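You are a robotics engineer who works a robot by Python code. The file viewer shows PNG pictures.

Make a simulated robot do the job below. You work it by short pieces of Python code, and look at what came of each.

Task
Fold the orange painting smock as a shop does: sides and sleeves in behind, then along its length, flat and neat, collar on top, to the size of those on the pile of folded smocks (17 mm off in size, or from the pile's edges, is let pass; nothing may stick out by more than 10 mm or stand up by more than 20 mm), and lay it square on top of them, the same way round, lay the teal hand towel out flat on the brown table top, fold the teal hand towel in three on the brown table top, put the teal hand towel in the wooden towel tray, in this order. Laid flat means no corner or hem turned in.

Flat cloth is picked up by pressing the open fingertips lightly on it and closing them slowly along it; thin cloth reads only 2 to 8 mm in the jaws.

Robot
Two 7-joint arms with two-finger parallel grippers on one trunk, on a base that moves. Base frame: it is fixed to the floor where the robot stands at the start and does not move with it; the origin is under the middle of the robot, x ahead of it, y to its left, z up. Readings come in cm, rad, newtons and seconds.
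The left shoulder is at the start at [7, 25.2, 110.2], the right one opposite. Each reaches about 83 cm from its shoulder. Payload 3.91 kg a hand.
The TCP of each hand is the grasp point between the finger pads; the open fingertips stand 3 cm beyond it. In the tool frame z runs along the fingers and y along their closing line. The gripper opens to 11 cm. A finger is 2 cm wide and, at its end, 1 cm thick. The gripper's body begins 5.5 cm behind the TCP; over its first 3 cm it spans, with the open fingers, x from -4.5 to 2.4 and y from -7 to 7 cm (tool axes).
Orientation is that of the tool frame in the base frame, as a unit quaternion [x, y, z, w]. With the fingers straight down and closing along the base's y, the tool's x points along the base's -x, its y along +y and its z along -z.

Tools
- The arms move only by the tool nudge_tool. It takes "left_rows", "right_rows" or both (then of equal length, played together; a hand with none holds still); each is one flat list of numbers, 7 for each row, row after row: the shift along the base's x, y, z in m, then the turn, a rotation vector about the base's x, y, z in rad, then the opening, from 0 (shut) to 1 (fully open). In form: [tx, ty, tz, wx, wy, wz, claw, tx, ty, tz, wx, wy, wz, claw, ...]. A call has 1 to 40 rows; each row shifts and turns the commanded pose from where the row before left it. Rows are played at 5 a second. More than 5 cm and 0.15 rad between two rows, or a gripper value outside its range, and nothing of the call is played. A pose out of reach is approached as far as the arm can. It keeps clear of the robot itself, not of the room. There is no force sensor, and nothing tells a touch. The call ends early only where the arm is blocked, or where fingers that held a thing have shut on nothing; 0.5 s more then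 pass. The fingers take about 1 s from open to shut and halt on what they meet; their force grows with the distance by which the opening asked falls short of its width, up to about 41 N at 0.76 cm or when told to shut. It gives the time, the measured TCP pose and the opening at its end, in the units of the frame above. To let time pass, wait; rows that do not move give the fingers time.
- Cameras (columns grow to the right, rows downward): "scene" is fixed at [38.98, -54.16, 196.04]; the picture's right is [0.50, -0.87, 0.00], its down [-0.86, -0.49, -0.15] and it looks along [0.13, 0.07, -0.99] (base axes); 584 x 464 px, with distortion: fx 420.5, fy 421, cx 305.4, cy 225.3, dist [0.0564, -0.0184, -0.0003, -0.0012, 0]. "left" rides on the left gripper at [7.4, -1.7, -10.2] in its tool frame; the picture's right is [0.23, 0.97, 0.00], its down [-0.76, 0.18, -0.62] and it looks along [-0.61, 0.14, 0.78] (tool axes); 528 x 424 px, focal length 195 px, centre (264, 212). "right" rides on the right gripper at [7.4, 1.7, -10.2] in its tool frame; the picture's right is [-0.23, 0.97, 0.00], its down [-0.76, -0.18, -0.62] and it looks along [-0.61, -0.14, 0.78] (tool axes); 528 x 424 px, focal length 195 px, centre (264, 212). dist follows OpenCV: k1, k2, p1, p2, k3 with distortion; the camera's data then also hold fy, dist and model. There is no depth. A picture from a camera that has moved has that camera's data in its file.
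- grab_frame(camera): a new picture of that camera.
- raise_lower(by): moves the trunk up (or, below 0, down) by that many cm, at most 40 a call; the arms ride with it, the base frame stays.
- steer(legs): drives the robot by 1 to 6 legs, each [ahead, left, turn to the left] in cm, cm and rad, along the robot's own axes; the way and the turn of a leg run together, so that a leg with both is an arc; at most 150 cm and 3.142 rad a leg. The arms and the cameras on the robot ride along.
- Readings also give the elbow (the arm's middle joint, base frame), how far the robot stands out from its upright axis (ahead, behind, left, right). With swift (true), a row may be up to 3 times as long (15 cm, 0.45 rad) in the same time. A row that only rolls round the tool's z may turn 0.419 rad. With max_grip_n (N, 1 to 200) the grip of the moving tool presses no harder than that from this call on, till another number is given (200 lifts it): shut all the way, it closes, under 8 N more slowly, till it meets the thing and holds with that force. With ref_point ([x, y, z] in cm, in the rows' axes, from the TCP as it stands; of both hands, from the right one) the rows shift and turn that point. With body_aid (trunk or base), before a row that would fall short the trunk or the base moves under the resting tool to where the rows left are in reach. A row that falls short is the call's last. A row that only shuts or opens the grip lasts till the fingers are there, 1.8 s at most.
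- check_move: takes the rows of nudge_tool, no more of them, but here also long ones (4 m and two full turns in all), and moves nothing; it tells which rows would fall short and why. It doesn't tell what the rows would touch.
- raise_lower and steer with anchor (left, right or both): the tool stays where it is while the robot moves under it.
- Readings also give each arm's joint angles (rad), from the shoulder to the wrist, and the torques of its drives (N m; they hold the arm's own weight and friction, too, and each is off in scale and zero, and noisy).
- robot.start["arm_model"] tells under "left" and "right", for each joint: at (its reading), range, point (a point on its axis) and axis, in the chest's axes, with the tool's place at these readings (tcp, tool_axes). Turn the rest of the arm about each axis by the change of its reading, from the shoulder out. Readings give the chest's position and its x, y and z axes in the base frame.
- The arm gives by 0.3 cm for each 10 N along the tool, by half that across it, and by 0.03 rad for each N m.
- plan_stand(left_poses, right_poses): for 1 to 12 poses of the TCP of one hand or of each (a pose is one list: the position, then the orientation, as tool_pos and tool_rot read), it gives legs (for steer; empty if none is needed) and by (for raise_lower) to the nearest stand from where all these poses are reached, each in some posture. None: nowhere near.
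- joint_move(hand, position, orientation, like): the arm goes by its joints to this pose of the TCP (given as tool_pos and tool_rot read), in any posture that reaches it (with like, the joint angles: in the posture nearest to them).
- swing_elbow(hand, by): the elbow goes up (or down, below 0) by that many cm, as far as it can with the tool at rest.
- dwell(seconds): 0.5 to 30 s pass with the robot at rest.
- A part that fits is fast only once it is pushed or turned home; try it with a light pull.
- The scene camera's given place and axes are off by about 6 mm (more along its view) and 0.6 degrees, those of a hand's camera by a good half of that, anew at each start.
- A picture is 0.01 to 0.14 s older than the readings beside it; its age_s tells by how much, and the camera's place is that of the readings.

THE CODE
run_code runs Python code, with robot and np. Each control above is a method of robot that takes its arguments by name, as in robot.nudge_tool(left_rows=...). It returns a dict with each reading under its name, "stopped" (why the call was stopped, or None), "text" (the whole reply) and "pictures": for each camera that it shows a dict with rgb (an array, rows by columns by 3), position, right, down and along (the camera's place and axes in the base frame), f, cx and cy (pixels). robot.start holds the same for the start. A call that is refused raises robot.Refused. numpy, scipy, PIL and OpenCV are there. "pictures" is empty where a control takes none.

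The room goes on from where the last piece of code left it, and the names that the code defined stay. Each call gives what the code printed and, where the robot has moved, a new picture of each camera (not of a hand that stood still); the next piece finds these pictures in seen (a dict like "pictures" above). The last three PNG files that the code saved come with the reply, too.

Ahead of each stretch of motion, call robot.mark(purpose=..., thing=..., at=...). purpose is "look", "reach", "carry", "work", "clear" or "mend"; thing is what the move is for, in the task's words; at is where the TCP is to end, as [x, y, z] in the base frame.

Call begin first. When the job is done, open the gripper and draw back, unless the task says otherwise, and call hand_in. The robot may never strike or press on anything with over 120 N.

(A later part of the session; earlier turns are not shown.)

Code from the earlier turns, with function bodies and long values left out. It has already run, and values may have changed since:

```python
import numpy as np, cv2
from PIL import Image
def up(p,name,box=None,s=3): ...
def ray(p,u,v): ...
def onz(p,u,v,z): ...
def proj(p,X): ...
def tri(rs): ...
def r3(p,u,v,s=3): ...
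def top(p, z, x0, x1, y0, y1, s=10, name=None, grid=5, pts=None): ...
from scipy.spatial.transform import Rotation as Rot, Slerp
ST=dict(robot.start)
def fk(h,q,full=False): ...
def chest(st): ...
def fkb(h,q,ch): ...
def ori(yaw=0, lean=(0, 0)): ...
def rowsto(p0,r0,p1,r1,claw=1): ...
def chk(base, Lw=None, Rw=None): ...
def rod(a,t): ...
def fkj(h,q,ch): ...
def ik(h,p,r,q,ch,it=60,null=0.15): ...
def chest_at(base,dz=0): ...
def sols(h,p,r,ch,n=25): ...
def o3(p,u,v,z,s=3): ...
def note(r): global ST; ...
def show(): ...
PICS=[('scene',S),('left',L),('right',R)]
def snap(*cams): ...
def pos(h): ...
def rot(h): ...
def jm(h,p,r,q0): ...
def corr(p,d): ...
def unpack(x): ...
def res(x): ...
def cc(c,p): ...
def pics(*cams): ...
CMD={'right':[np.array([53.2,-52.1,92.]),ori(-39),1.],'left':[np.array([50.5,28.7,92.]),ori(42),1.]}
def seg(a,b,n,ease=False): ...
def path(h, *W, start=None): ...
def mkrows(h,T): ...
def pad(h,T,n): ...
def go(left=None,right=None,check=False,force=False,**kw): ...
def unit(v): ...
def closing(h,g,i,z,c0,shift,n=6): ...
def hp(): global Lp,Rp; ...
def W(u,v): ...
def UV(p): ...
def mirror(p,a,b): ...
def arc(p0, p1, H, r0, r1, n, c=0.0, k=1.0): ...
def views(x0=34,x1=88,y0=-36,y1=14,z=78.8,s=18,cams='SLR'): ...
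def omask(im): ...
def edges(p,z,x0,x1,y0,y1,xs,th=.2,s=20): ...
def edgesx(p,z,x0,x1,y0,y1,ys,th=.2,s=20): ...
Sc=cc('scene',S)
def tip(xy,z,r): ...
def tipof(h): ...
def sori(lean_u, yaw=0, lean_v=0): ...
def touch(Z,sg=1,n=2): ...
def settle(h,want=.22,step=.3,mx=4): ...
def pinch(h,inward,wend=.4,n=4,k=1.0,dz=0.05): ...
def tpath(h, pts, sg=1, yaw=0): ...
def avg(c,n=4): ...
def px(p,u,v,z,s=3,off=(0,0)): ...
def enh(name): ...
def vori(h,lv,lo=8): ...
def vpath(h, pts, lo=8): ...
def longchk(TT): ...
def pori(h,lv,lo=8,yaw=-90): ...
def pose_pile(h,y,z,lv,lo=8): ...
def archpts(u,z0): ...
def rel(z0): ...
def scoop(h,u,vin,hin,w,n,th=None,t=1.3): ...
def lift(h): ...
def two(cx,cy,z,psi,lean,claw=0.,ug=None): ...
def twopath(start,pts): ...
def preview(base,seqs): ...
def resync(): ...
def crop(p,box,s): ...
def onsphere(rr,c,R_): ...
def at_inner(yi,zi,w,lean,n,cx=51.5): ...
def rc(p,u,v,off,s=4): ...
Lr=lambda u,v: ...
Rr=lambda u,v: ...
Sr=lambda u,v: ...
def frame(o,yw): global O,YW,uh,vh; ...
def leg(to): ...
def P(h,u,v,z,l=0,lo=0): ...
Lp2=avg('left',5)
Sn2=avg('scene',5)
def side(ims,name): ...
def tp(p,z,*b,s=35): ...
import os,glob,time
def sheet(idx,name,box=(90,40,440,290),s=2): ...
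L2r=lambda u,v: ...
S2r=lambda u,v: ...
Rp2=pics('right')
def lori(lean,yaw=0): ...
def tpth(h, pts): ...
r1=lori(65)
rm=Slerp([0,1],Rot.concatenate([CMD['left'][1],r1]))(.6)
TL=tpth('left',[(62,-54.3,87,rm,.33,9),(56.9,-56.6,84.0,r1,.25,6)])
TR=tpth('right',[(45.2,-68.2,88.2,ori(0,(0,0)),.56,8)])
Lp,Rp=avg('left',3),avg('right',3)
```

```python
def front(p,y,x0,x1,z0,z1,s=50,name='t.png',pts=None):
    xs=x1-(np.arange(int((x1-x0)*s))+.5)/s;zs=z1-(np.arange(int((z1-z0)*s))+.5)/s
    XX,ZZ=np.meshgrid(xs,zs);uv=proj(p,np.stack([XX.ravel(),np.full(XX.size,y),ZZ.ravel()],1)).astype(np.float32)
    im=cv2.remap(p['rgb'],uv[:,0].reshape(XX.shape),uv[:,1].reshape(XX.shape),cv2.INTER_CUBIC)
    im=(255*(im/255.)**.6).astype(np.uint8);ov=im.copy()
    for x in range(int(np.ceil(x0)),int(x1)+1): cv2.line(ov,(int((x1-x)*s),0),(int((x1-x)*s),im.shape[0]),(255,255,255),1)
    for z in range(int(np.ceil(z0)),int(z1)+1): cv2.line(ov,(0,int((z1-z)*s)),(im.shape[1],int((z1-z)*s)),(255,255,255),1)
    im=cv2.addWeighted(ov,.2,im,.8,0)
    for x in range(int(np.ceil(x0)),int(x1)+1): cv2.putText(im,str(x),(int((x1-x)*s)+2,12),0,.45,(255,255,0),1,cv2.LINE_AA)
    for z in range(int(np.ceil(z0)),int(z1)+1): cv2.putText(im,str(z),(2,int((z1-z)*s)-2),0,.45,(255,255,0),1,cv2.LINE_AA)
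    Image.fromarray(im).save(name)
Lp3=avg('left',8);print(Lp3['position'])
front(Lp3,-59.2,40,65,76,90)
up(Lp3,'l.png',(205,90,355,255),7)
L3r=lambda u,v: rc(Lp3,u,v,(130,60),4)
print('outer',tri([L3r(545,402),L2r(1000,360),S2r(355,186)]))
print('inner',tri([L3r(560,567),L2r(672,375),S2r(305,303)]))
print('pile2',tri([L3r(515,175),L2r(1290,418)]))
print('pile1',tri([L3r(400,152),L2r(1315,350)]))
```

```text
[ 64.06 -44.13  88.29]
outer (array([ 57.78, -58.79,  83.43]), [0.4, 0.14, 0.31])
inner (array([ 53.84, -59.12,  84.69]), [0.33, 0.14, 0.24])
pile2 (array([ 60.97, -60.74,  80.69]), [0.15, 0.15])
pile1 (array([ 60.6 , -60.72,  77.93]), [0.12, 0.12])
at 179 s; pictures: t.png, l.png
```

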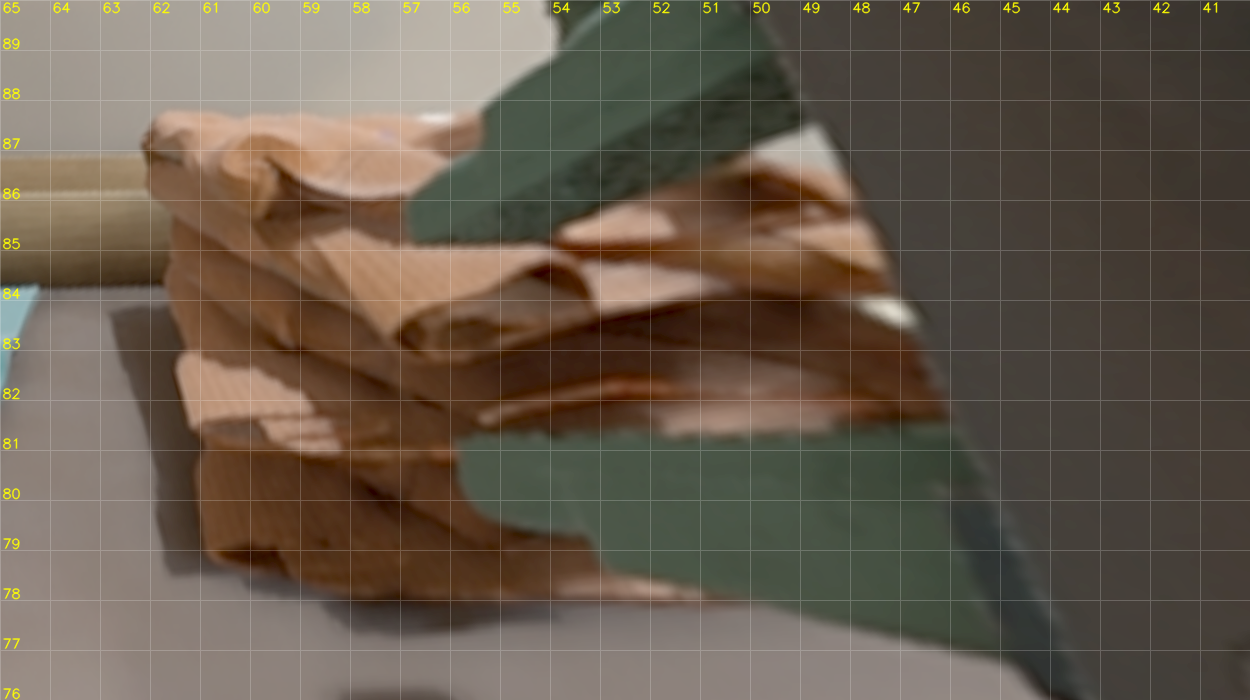

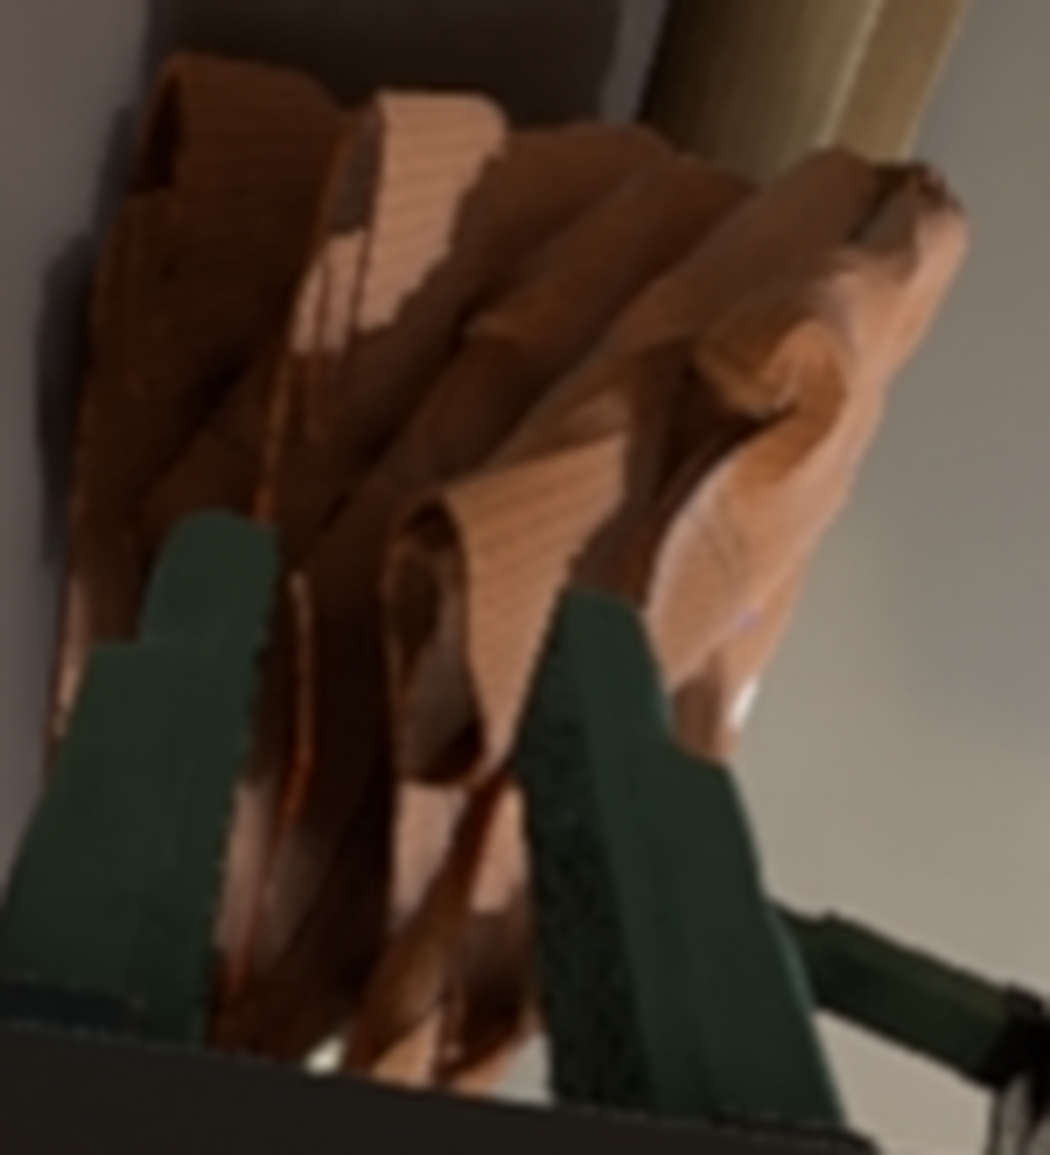

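```python
TL=tpth('left',[(56.5,-58.2,83.65,None,.27,2),(56.5,-59.3,83.6,None,.27,2),(56.5,-60.1,83.5,None,.19,2),(56.5,-60.2,83.5,None,.13,1),(56.5,-60.2,83.5,None,0,1)])
TR=tpth('right',[(45.2,-68.2,86.4,None,None,2),(45.2,-68.2,85.2,None,None,4)])
robot.mark(purpose='mend',thing='orange painting smock',at=[float(x) for x in TL[-1][0]])
go(left=TL,right=TR)
Lp,Rp=avg('left',3),avg('right',3);front(Lp,-59.2,40,65,76,90);up(Lp,'l.png',(150,20,400,260),4);up(Rp,'r.png',(120,40,450,290),4)
```

```text
left cmd [ 56.5  -57.48  84.77] err [-0.09 -0.06  0.07] rot 0.007 w 0.42 tq [17.95, -0.01, 5.73, 2.96, -0.22, 0.13, 0.11]
right cmd [ 45.2 -68.2  88.2] err [ 0.01 -0.05  0.01] rot 0.004 w 6.22 tq [11.25, -0.14, 6.55, 0.3, 0.06, 0.07, 0.03]
at 186 s; pictures: scene, right, left, t.png, l.png, r.png
```

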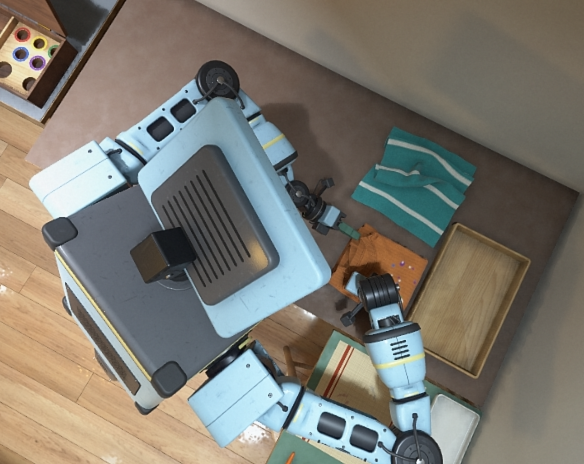

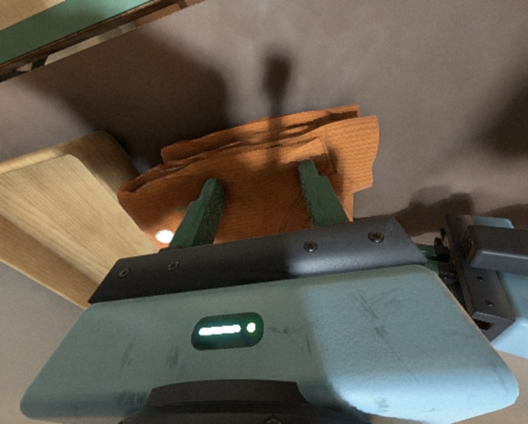

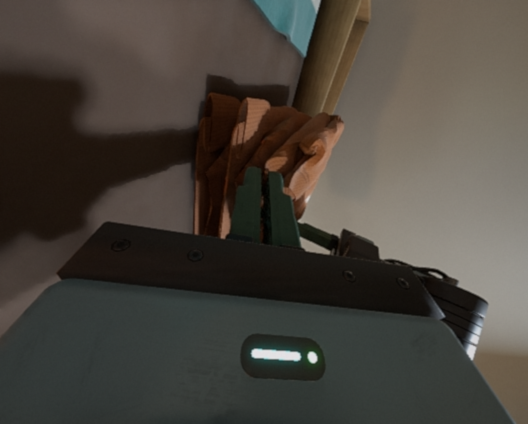

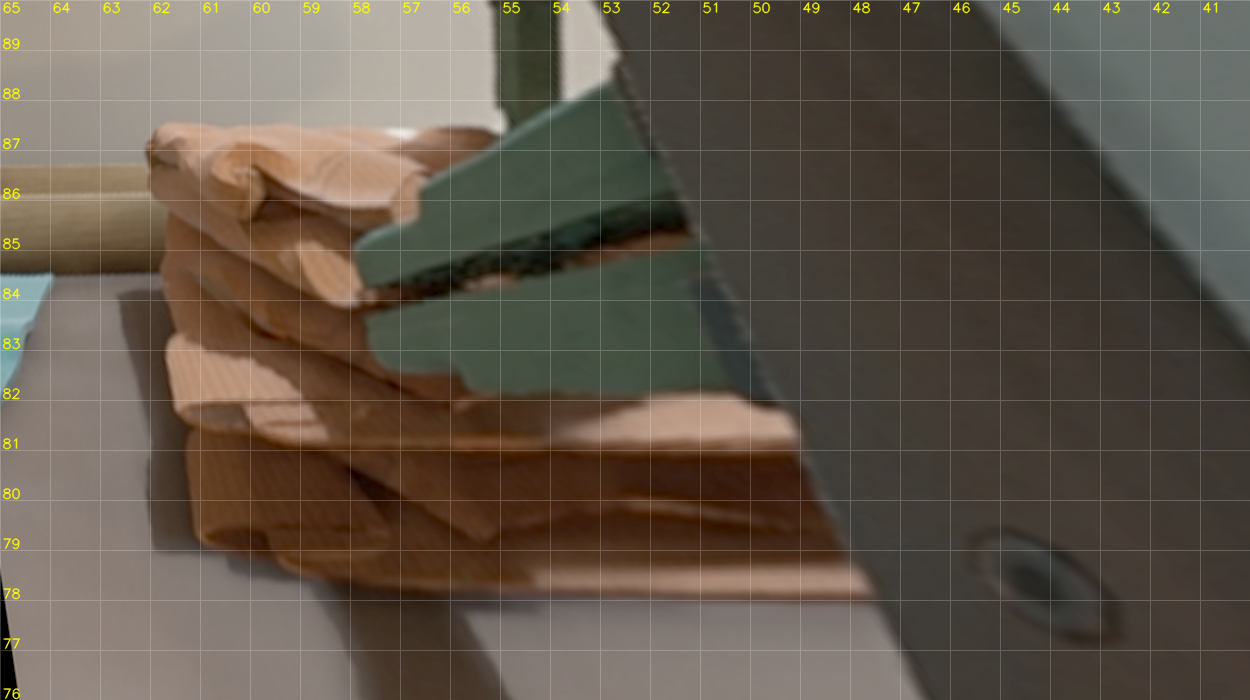

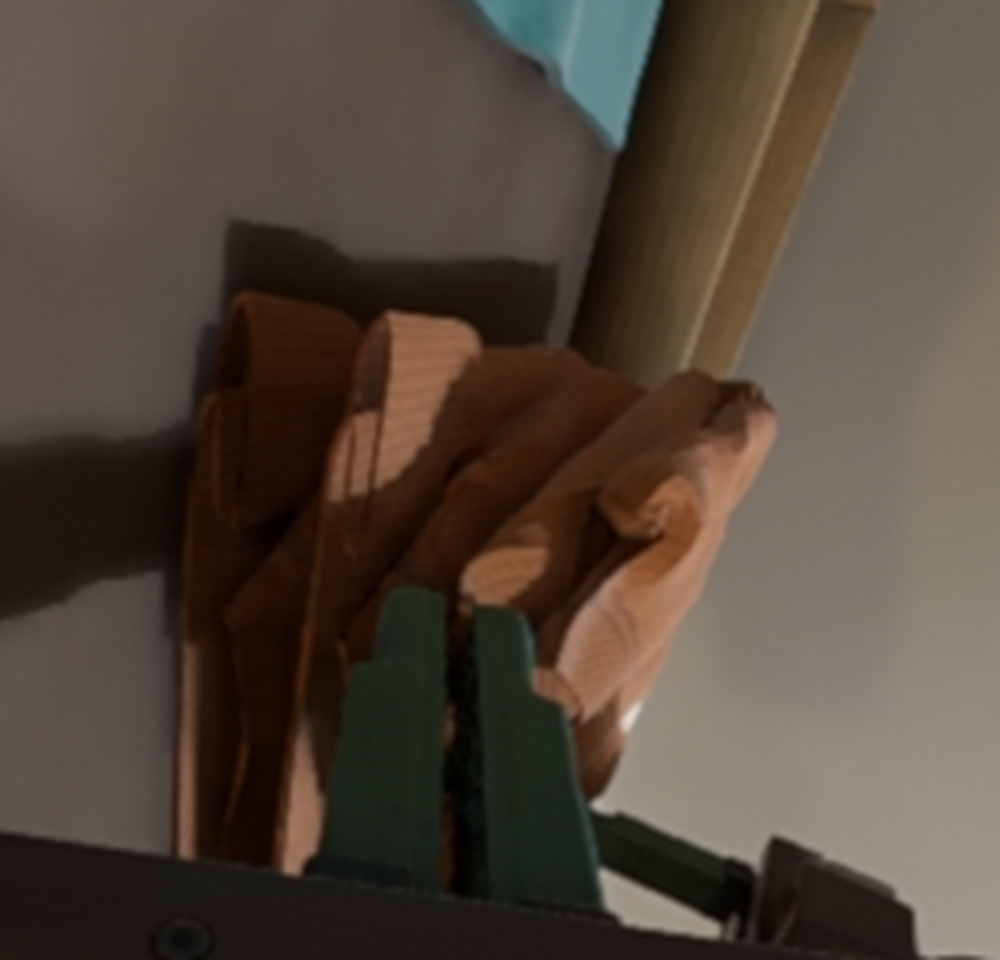

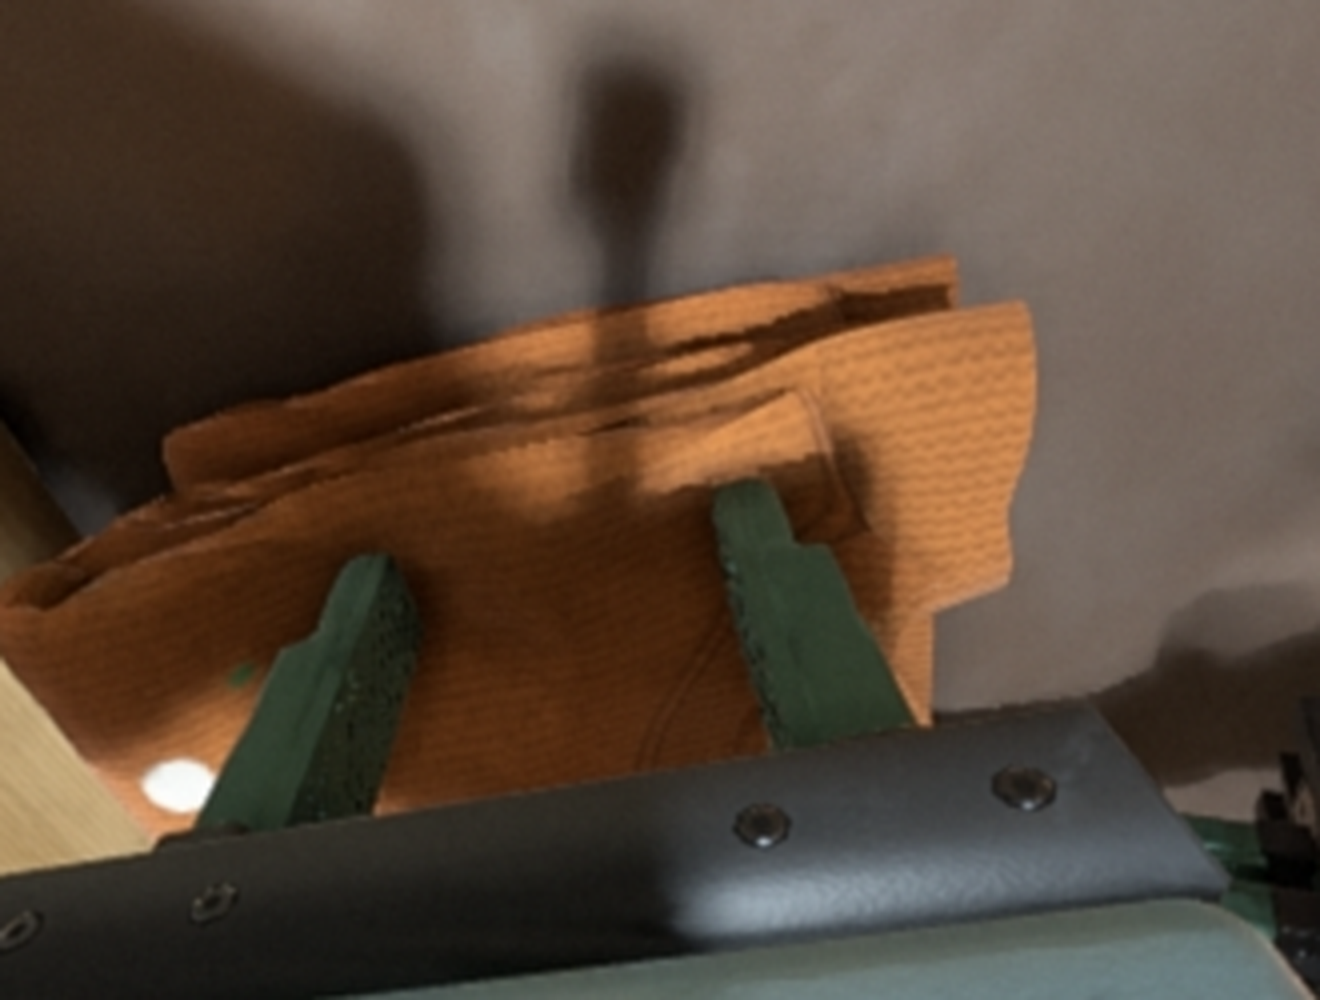

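```python
Rb=Rp
TR=tpth('right',[(45.2,-68.2,84.55,None,None,2)])
TL=tpth('left',[(56.7,-60.2,84.2,None,None,2),(57.8,-60.2,85.6,None,None,3),(59.4,-60.3,85.8,None,None,4)])
robot.mark(purpose='mend',thing='orange painting smock',at=[float(x) for x in TL[-1][0]])
go(left=TL,right=TR)
Lp,Rp,Sn=avg('left',3),avg('right',3),avg('scene',3);front(Lp,-59.2,40,65,76,90);up(Sn,'s.png',(315,210,440,325),9);up(Rp,'r.png',(120,40,450,290),4)
```

```text
left cmd [ 59.4  -57.58  87.07] err [0.01 0.   0.04] rot 0.004 w 0.4 tq [20.9, 0.1, 6.84, 2.0, -0.54, 0.01, 0.06]
right cmd [ 45.2  -68.2   87.55] err [ 0.01 -0.04  0.22] rot 0.006 w 6.22 tq [9.85, -0.1, 5.56, 0.26, 0.04, 0.3, -0.02]
at 194 s; pictures: scene, right, left, t.png, s.png, r.png
```

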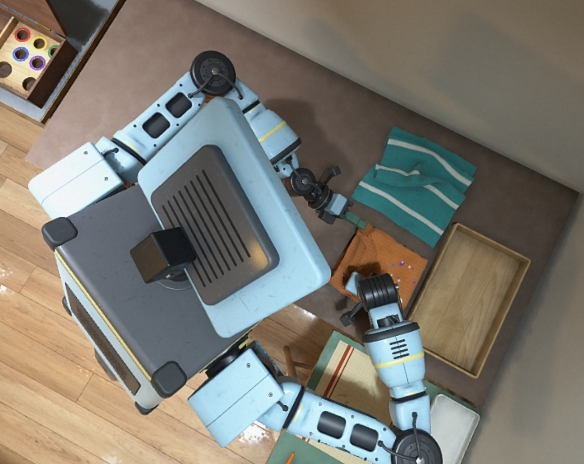

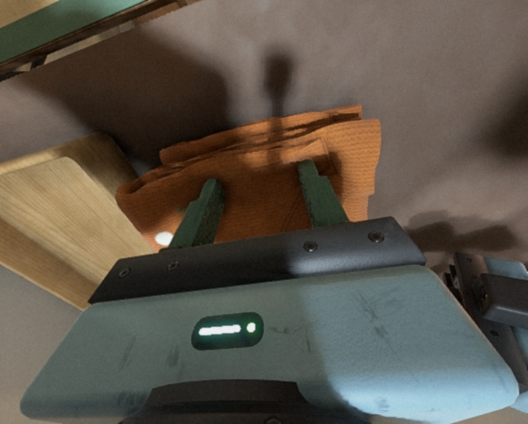

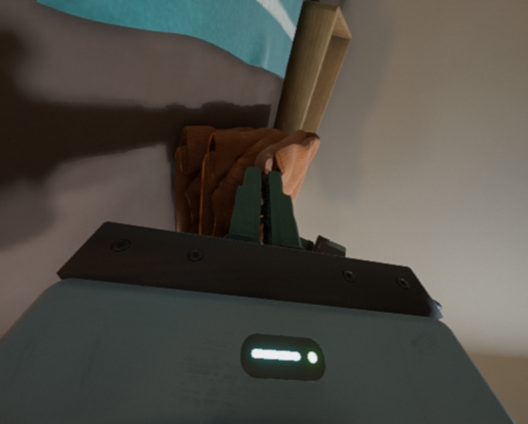

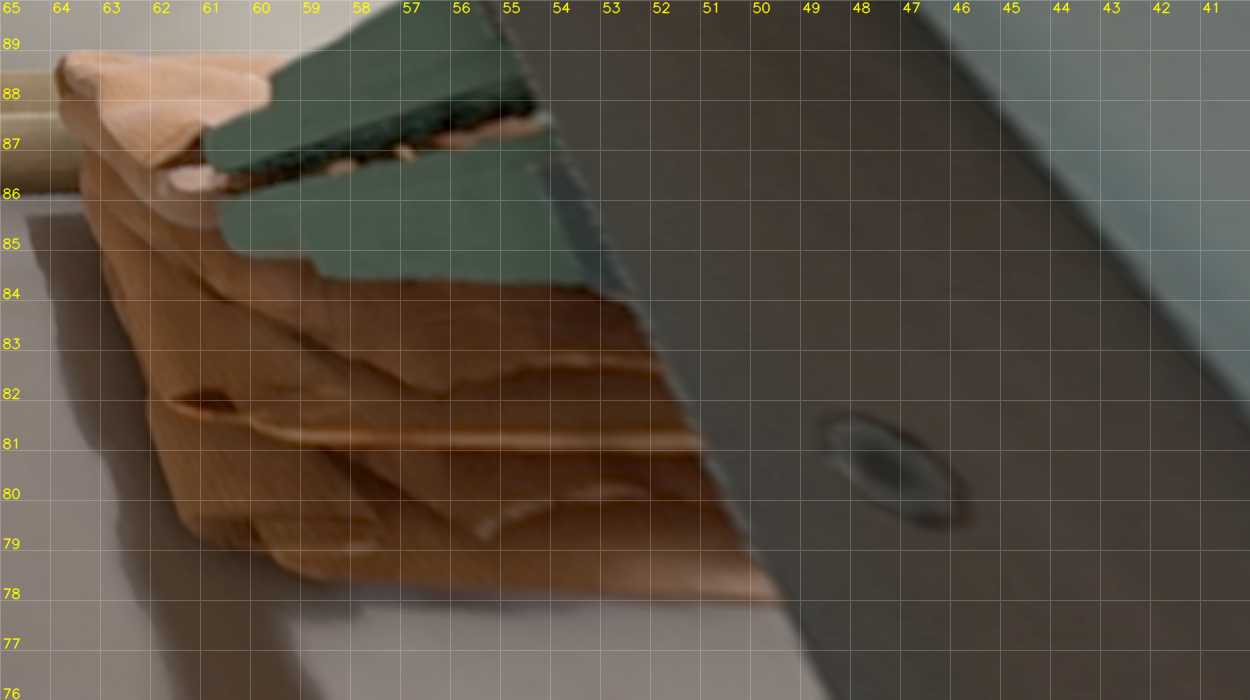

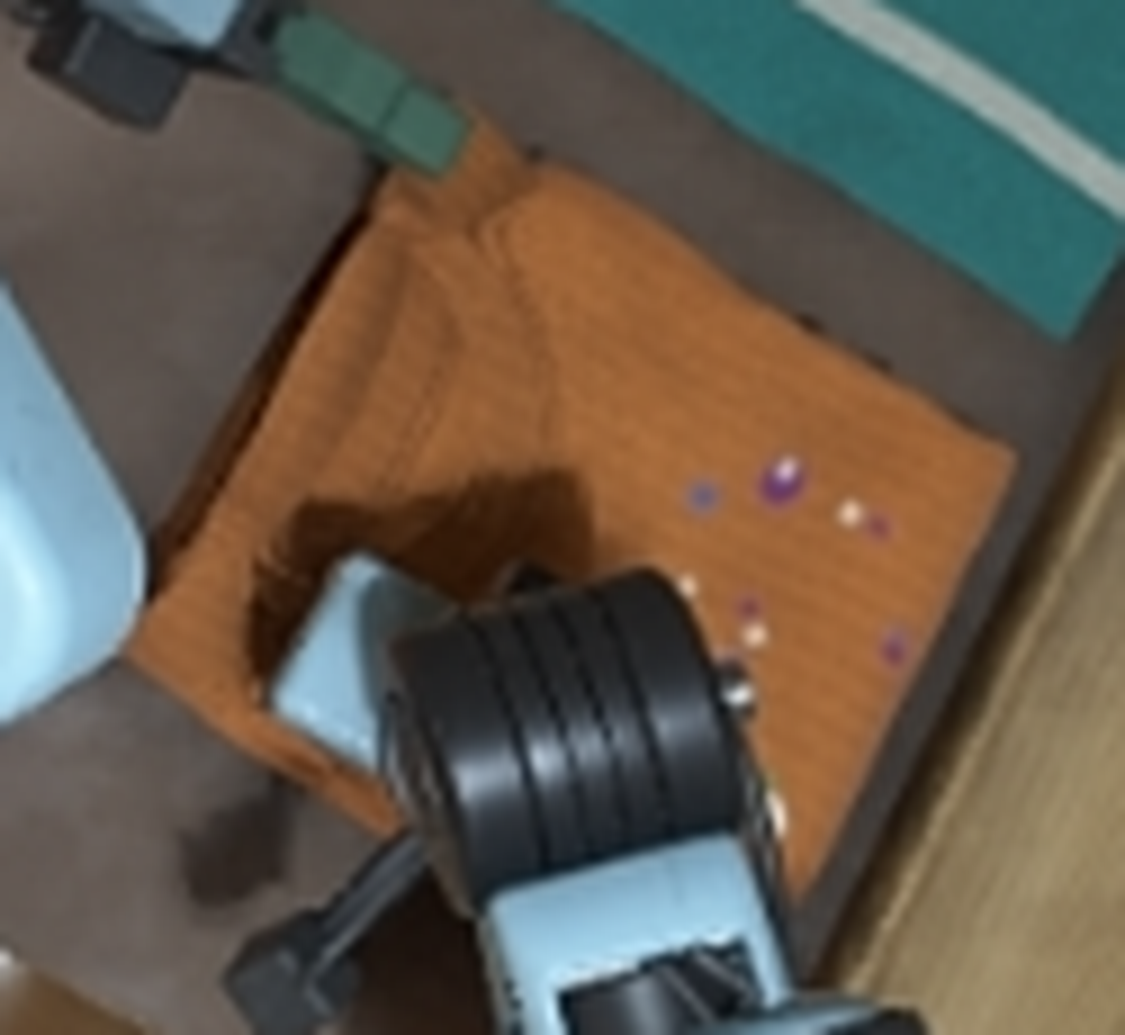

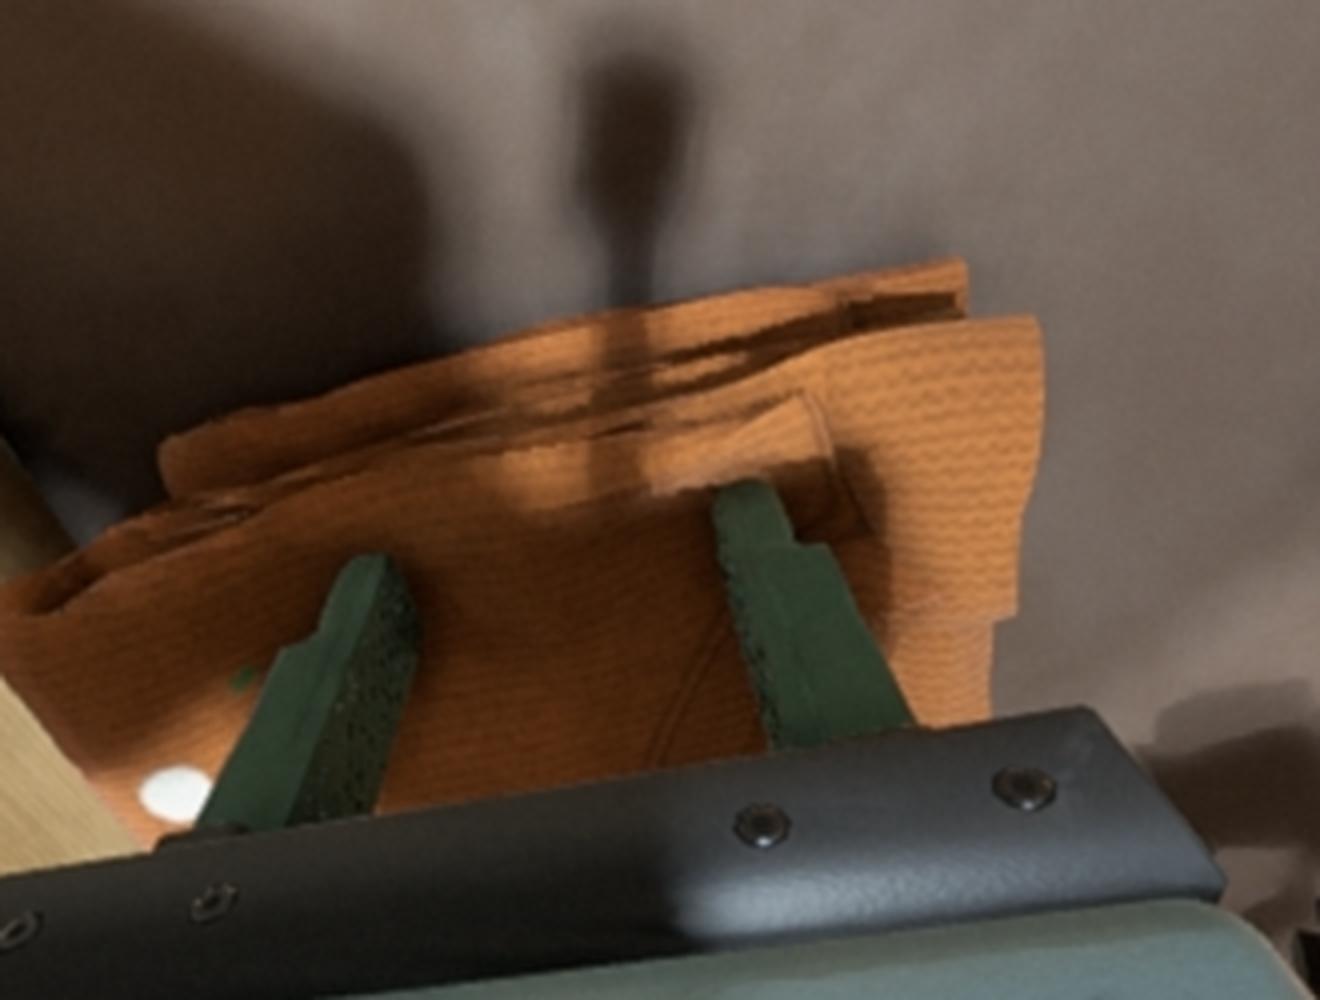

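```python
TL=tpth('left',[(59.3,-60.7,83.6,None,None,4)])
robot.mark(purpose='mend',thing='orange painting smock',at=[float(x) for x in TL[-1][0]])
TL=tpth('left',[(59.3,-60.7,83.6,None,None,4),(59.3,-60.7,83.6,None,.15,1),(59.3,-59.9,83.7,None,.19,2),(59.5,-57.8,83.9,None,.22,2),(60.5,-55.8,84.8,None,.27,2)])
TR=tpth('right',[(45.2,-68.2,84.55,None,None,7),(45.2,-68.2,87.5,None,None,2),(45.8,-69.5,92.5,None,None,2)])
go(left=TL,right=TR)
Lp,Rp,Sn=avg('left',5),avg('right',3),avg('scene',5);front(Lp,-59.2,40,65,76,90);up(Sn,'s.png',(315,210,440,325),9);up(Rp,'r.png',(140,40,440,280),4)
```

```text
left cmd [ 60.5  -53.08  86.07] err [-0.04 -0.04  0.08] rot 0.002 w 2.98 tq [20.22, 1.23, 5.81, 2.64, -0.35, 0.18, 0.17]
right cmd [ 45.8 -69.5  95.5] err [ 0.06 -0.02  0.  ] rot 0.004 w 6.22 tq [11.64, -0.69, 7.17, -0.54, -0.02, -0.13, 0.03]
at 197 s; pictures: scene, right, left, t.png, s.png, r.png
```

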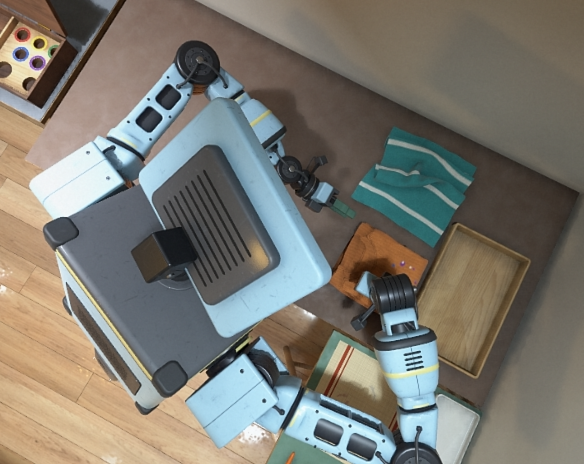

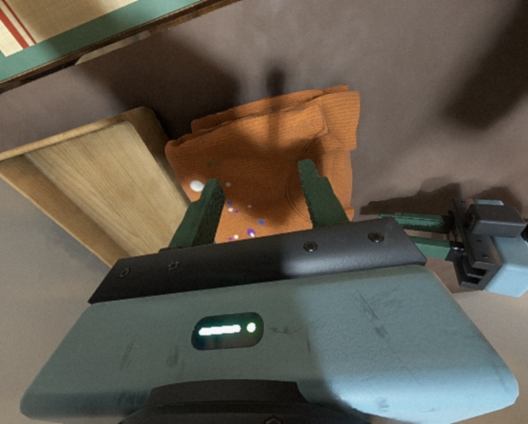

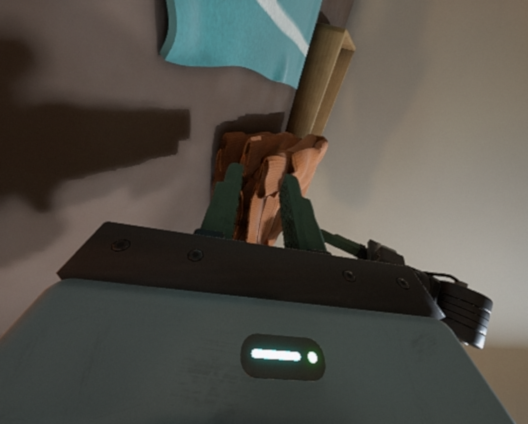

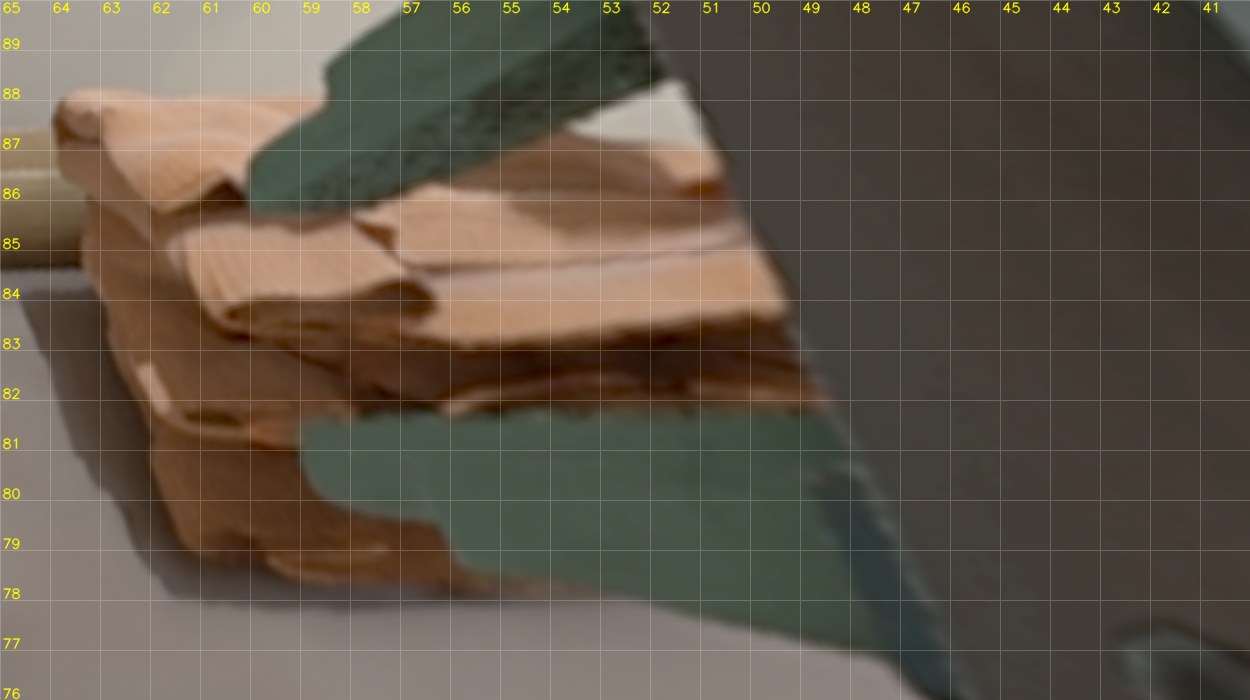

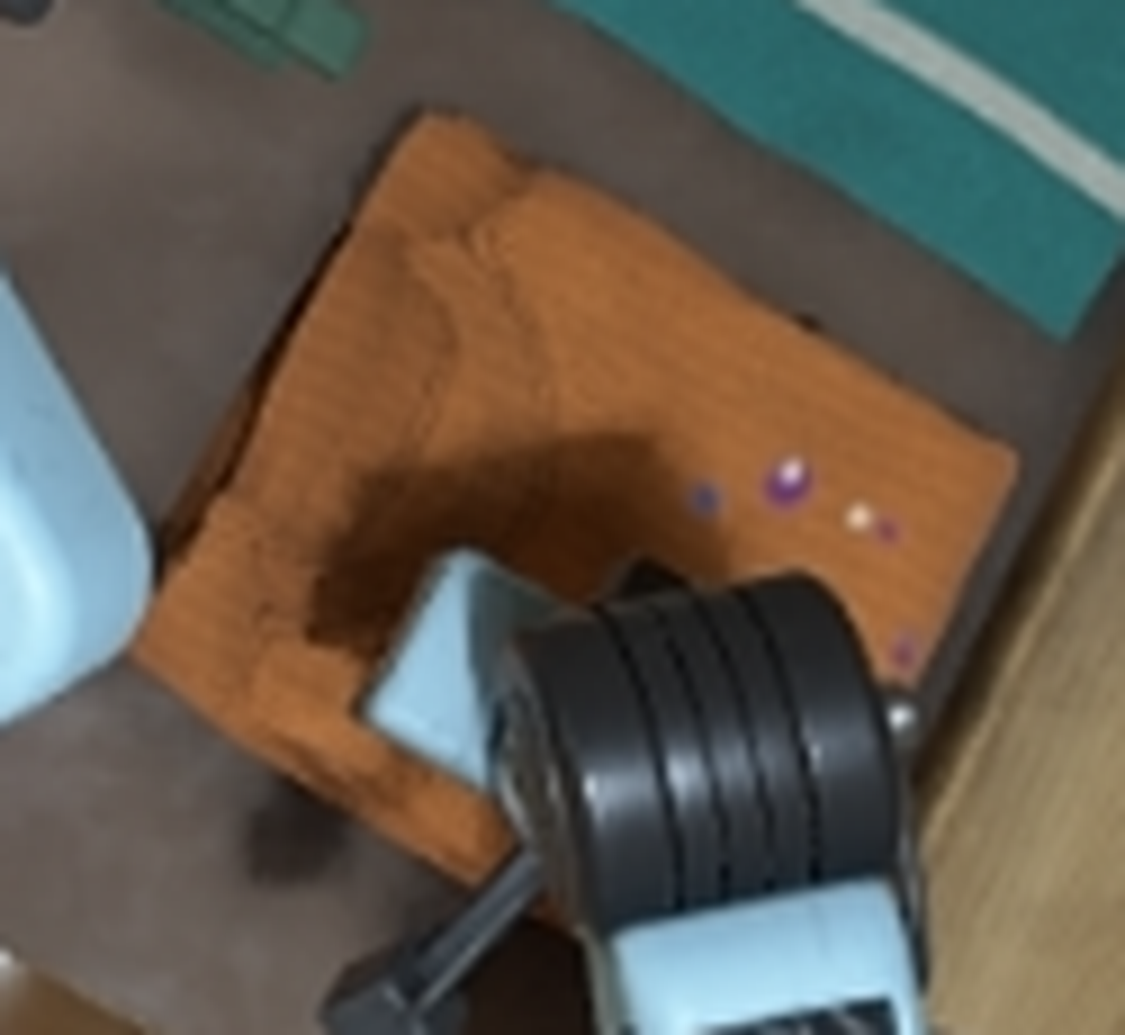

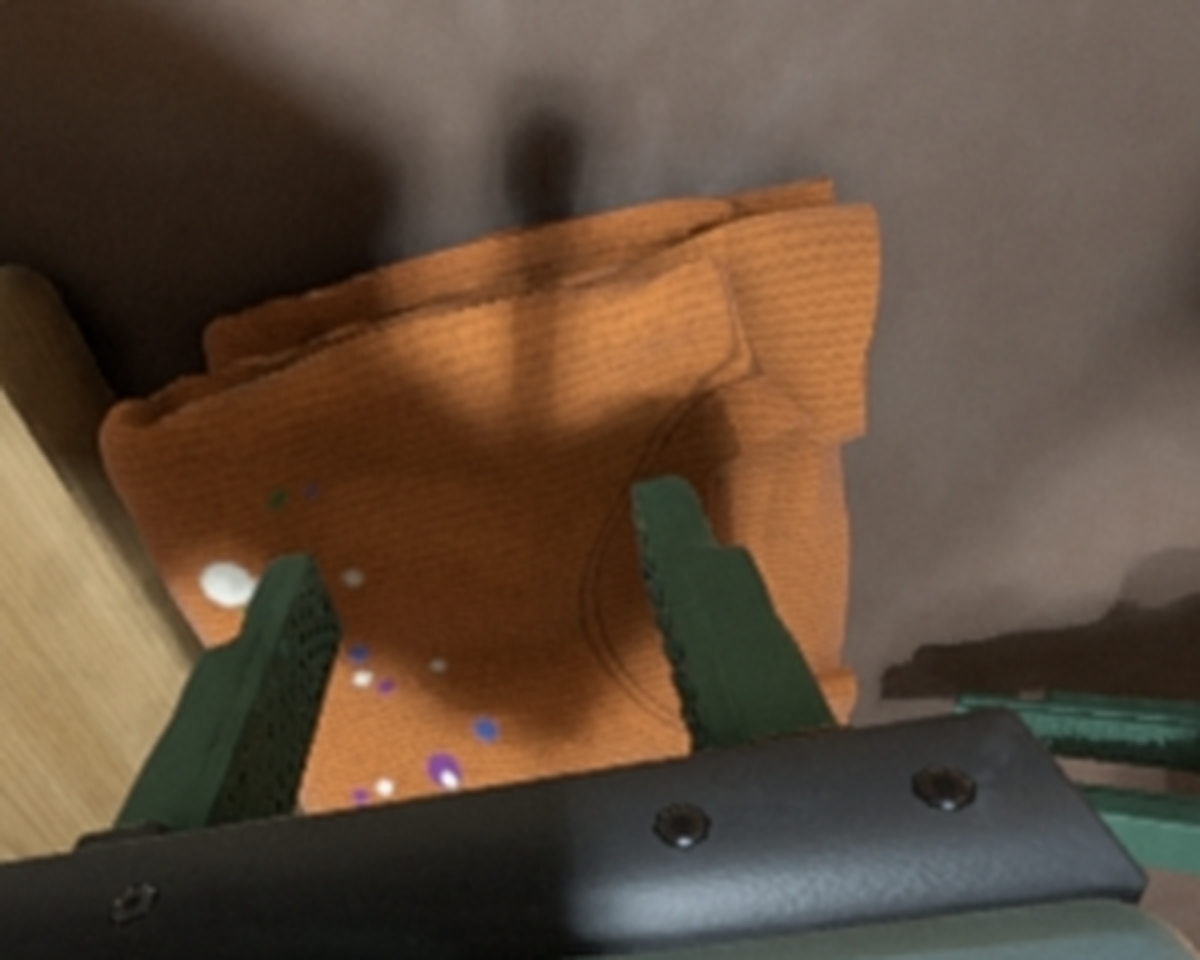

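```python
frame((65.7,-67.2),-3)
rl=vori('left',0,0);rr=vori('right',0,0)
a=W(-11.6,3.3);b=W(11.6,3.3);print(a,b)
ml=Slerp([0,1],Rot.concatenate([CMD['left'][1],rl]))(.55);mr=Slerp([0,1],Rot.concatenate([CMD['right'][1],rr]))(.75)
TL=tpth('left',[(66,-54.6,86,ml,.4,8),(a[0],a[1],84,rl,.5,7)])
TR=tpth('right',[(65.5,-77.6,92,mr,.52,9),(b[0],b[1],88.5,rr,.5,4),(b[0],b[1],85,rr,.5,2)])
robot.mark(purpose='reach',thing='teal hand towel',at=[float(a[0]),float(a[1]),81.])
go(left=TL,right=TR)
Lp,Rp,Sn=avg('left',3),avg('right',3),avg('scene',5)
def tp2(p,z,*b,s=25,g=2):
    top(p,z,*b,s,'_t.png',grid=g);return np.array(Image.open('_t.png'))
side([tp2(Lp,78.15,60,82,-66,-48),tp2(Rp,78.15,60,82,-86,-68)],'a.png')
side([tp2(Sc,82.5,38,66,-84,-55,s=22),tp2(Sn,85,38,66,-84,-55,s=22)],'b.png');up(Rp,'r.png',None,2)
```

```text
[ 69.6  -55.79] [ 68.39 -78.96]
left cmd [ 69.6  -55.79  87.  ] err [-0.03 -0.12  0.04] rot 0.004 w 5.47 tq [24.63, 1.49, 4.55, -2.61, -0.17, 0.05, 0.14]
right cmd [ 68.39 -78.96  88.  ] err [ 0.03 -0.11 -0.1 ] rot 0.003 w 5.62 tq [21.18, -0.72, 7.32, -0.36, 0.06, -0.09, -0.01]
at 200 s; pictures: scene, right, left, _t.png, b.png, r.png
```

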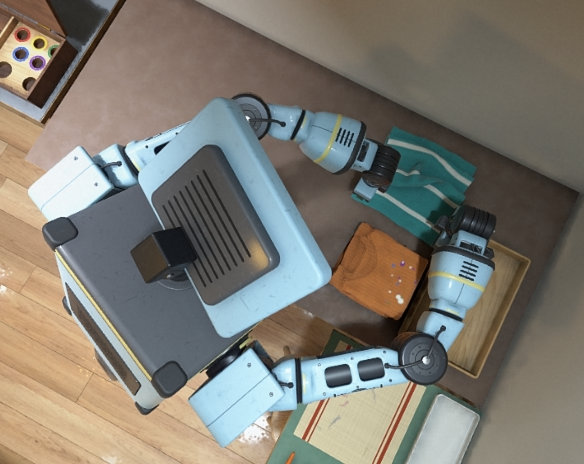

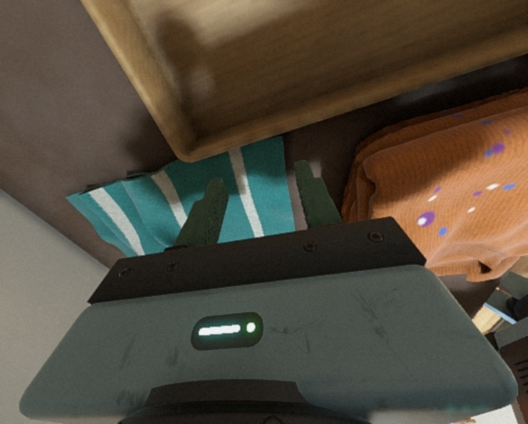

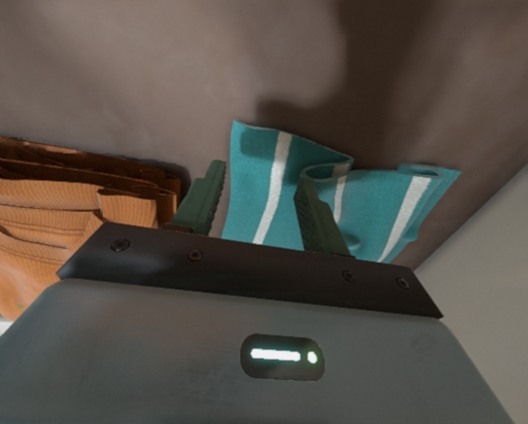

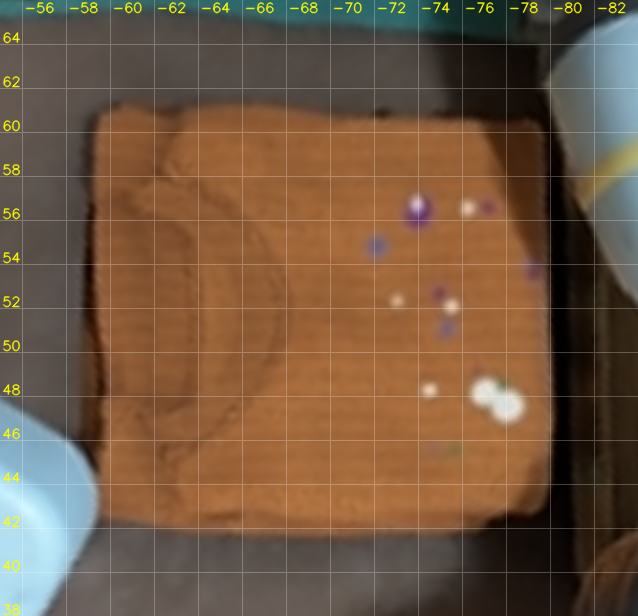

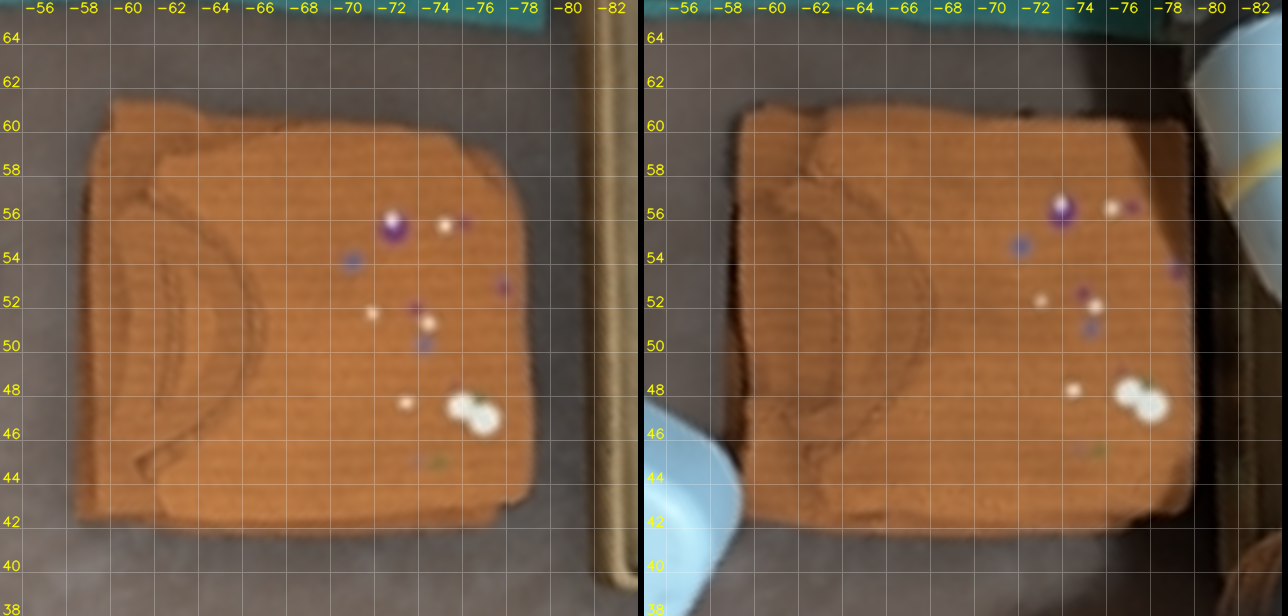

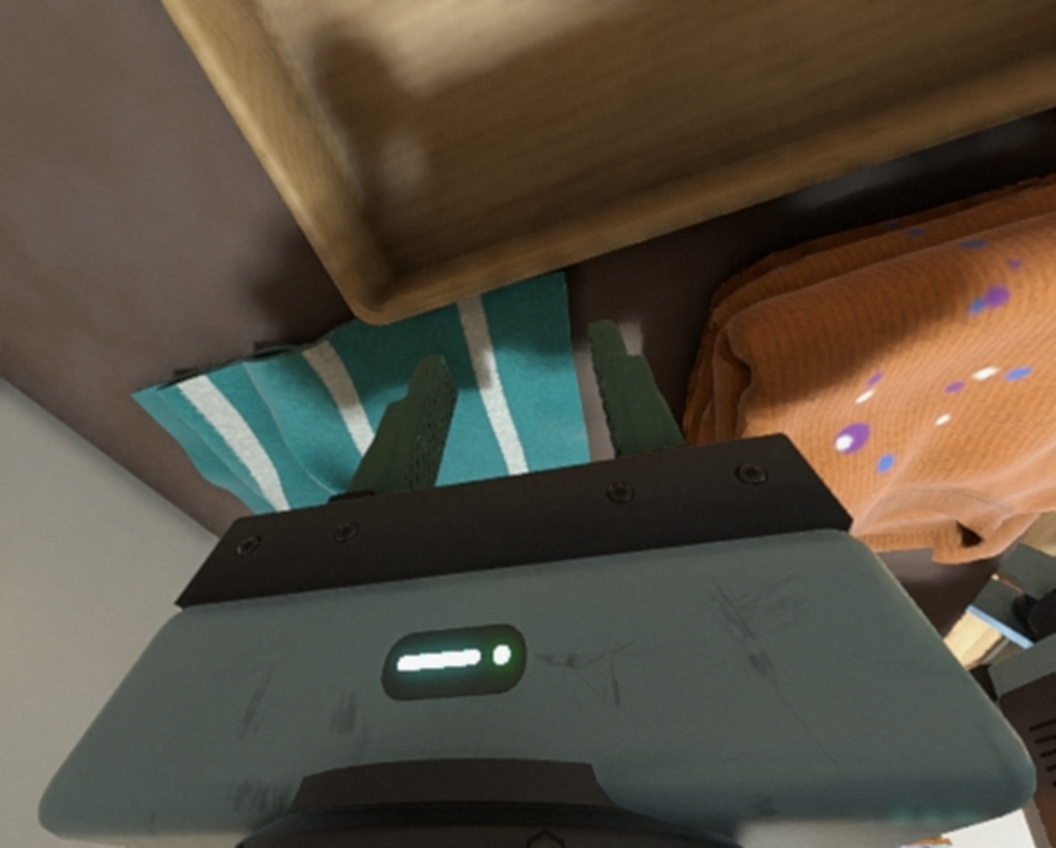

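View a.png

```text
The path a.png is not an absolute path, it should start with `/`. Maybe you meant /a.png?
```

```python
print('A',px(Lp,233.5,121,78.1,1),'B',px(Rp,565,272,78.5,2),px(Rp,590,462,78.5,2))
print('tray rim',px(Rp,565,270,82.7,2),px(Rp,375,324,82.7,2),'smock',px(Rp,718,345,85.5,2),Rp['position'])
side([tp2(Lp,78.15,60,82,-66,-48),tp2(Rp,78.5,60,82,-86,-68)],'a.png')
print(os.getcwd())
```

```text
A [ 66.39 -53.83  78.1 ] B [ 66.25 -79.94  78.5 ] [ 67.36 -66.94  78.5 ]
tray rim [ 66.24 -81.36  82.7 ] [ 74.33 -81.38  82.7 ] smock [ 61.61 -78.27  85.5 ] [ 66.27 -86.2   98.02]
/workdir/runs/start0
at 200 s; pictures: _t.png, a.png
```

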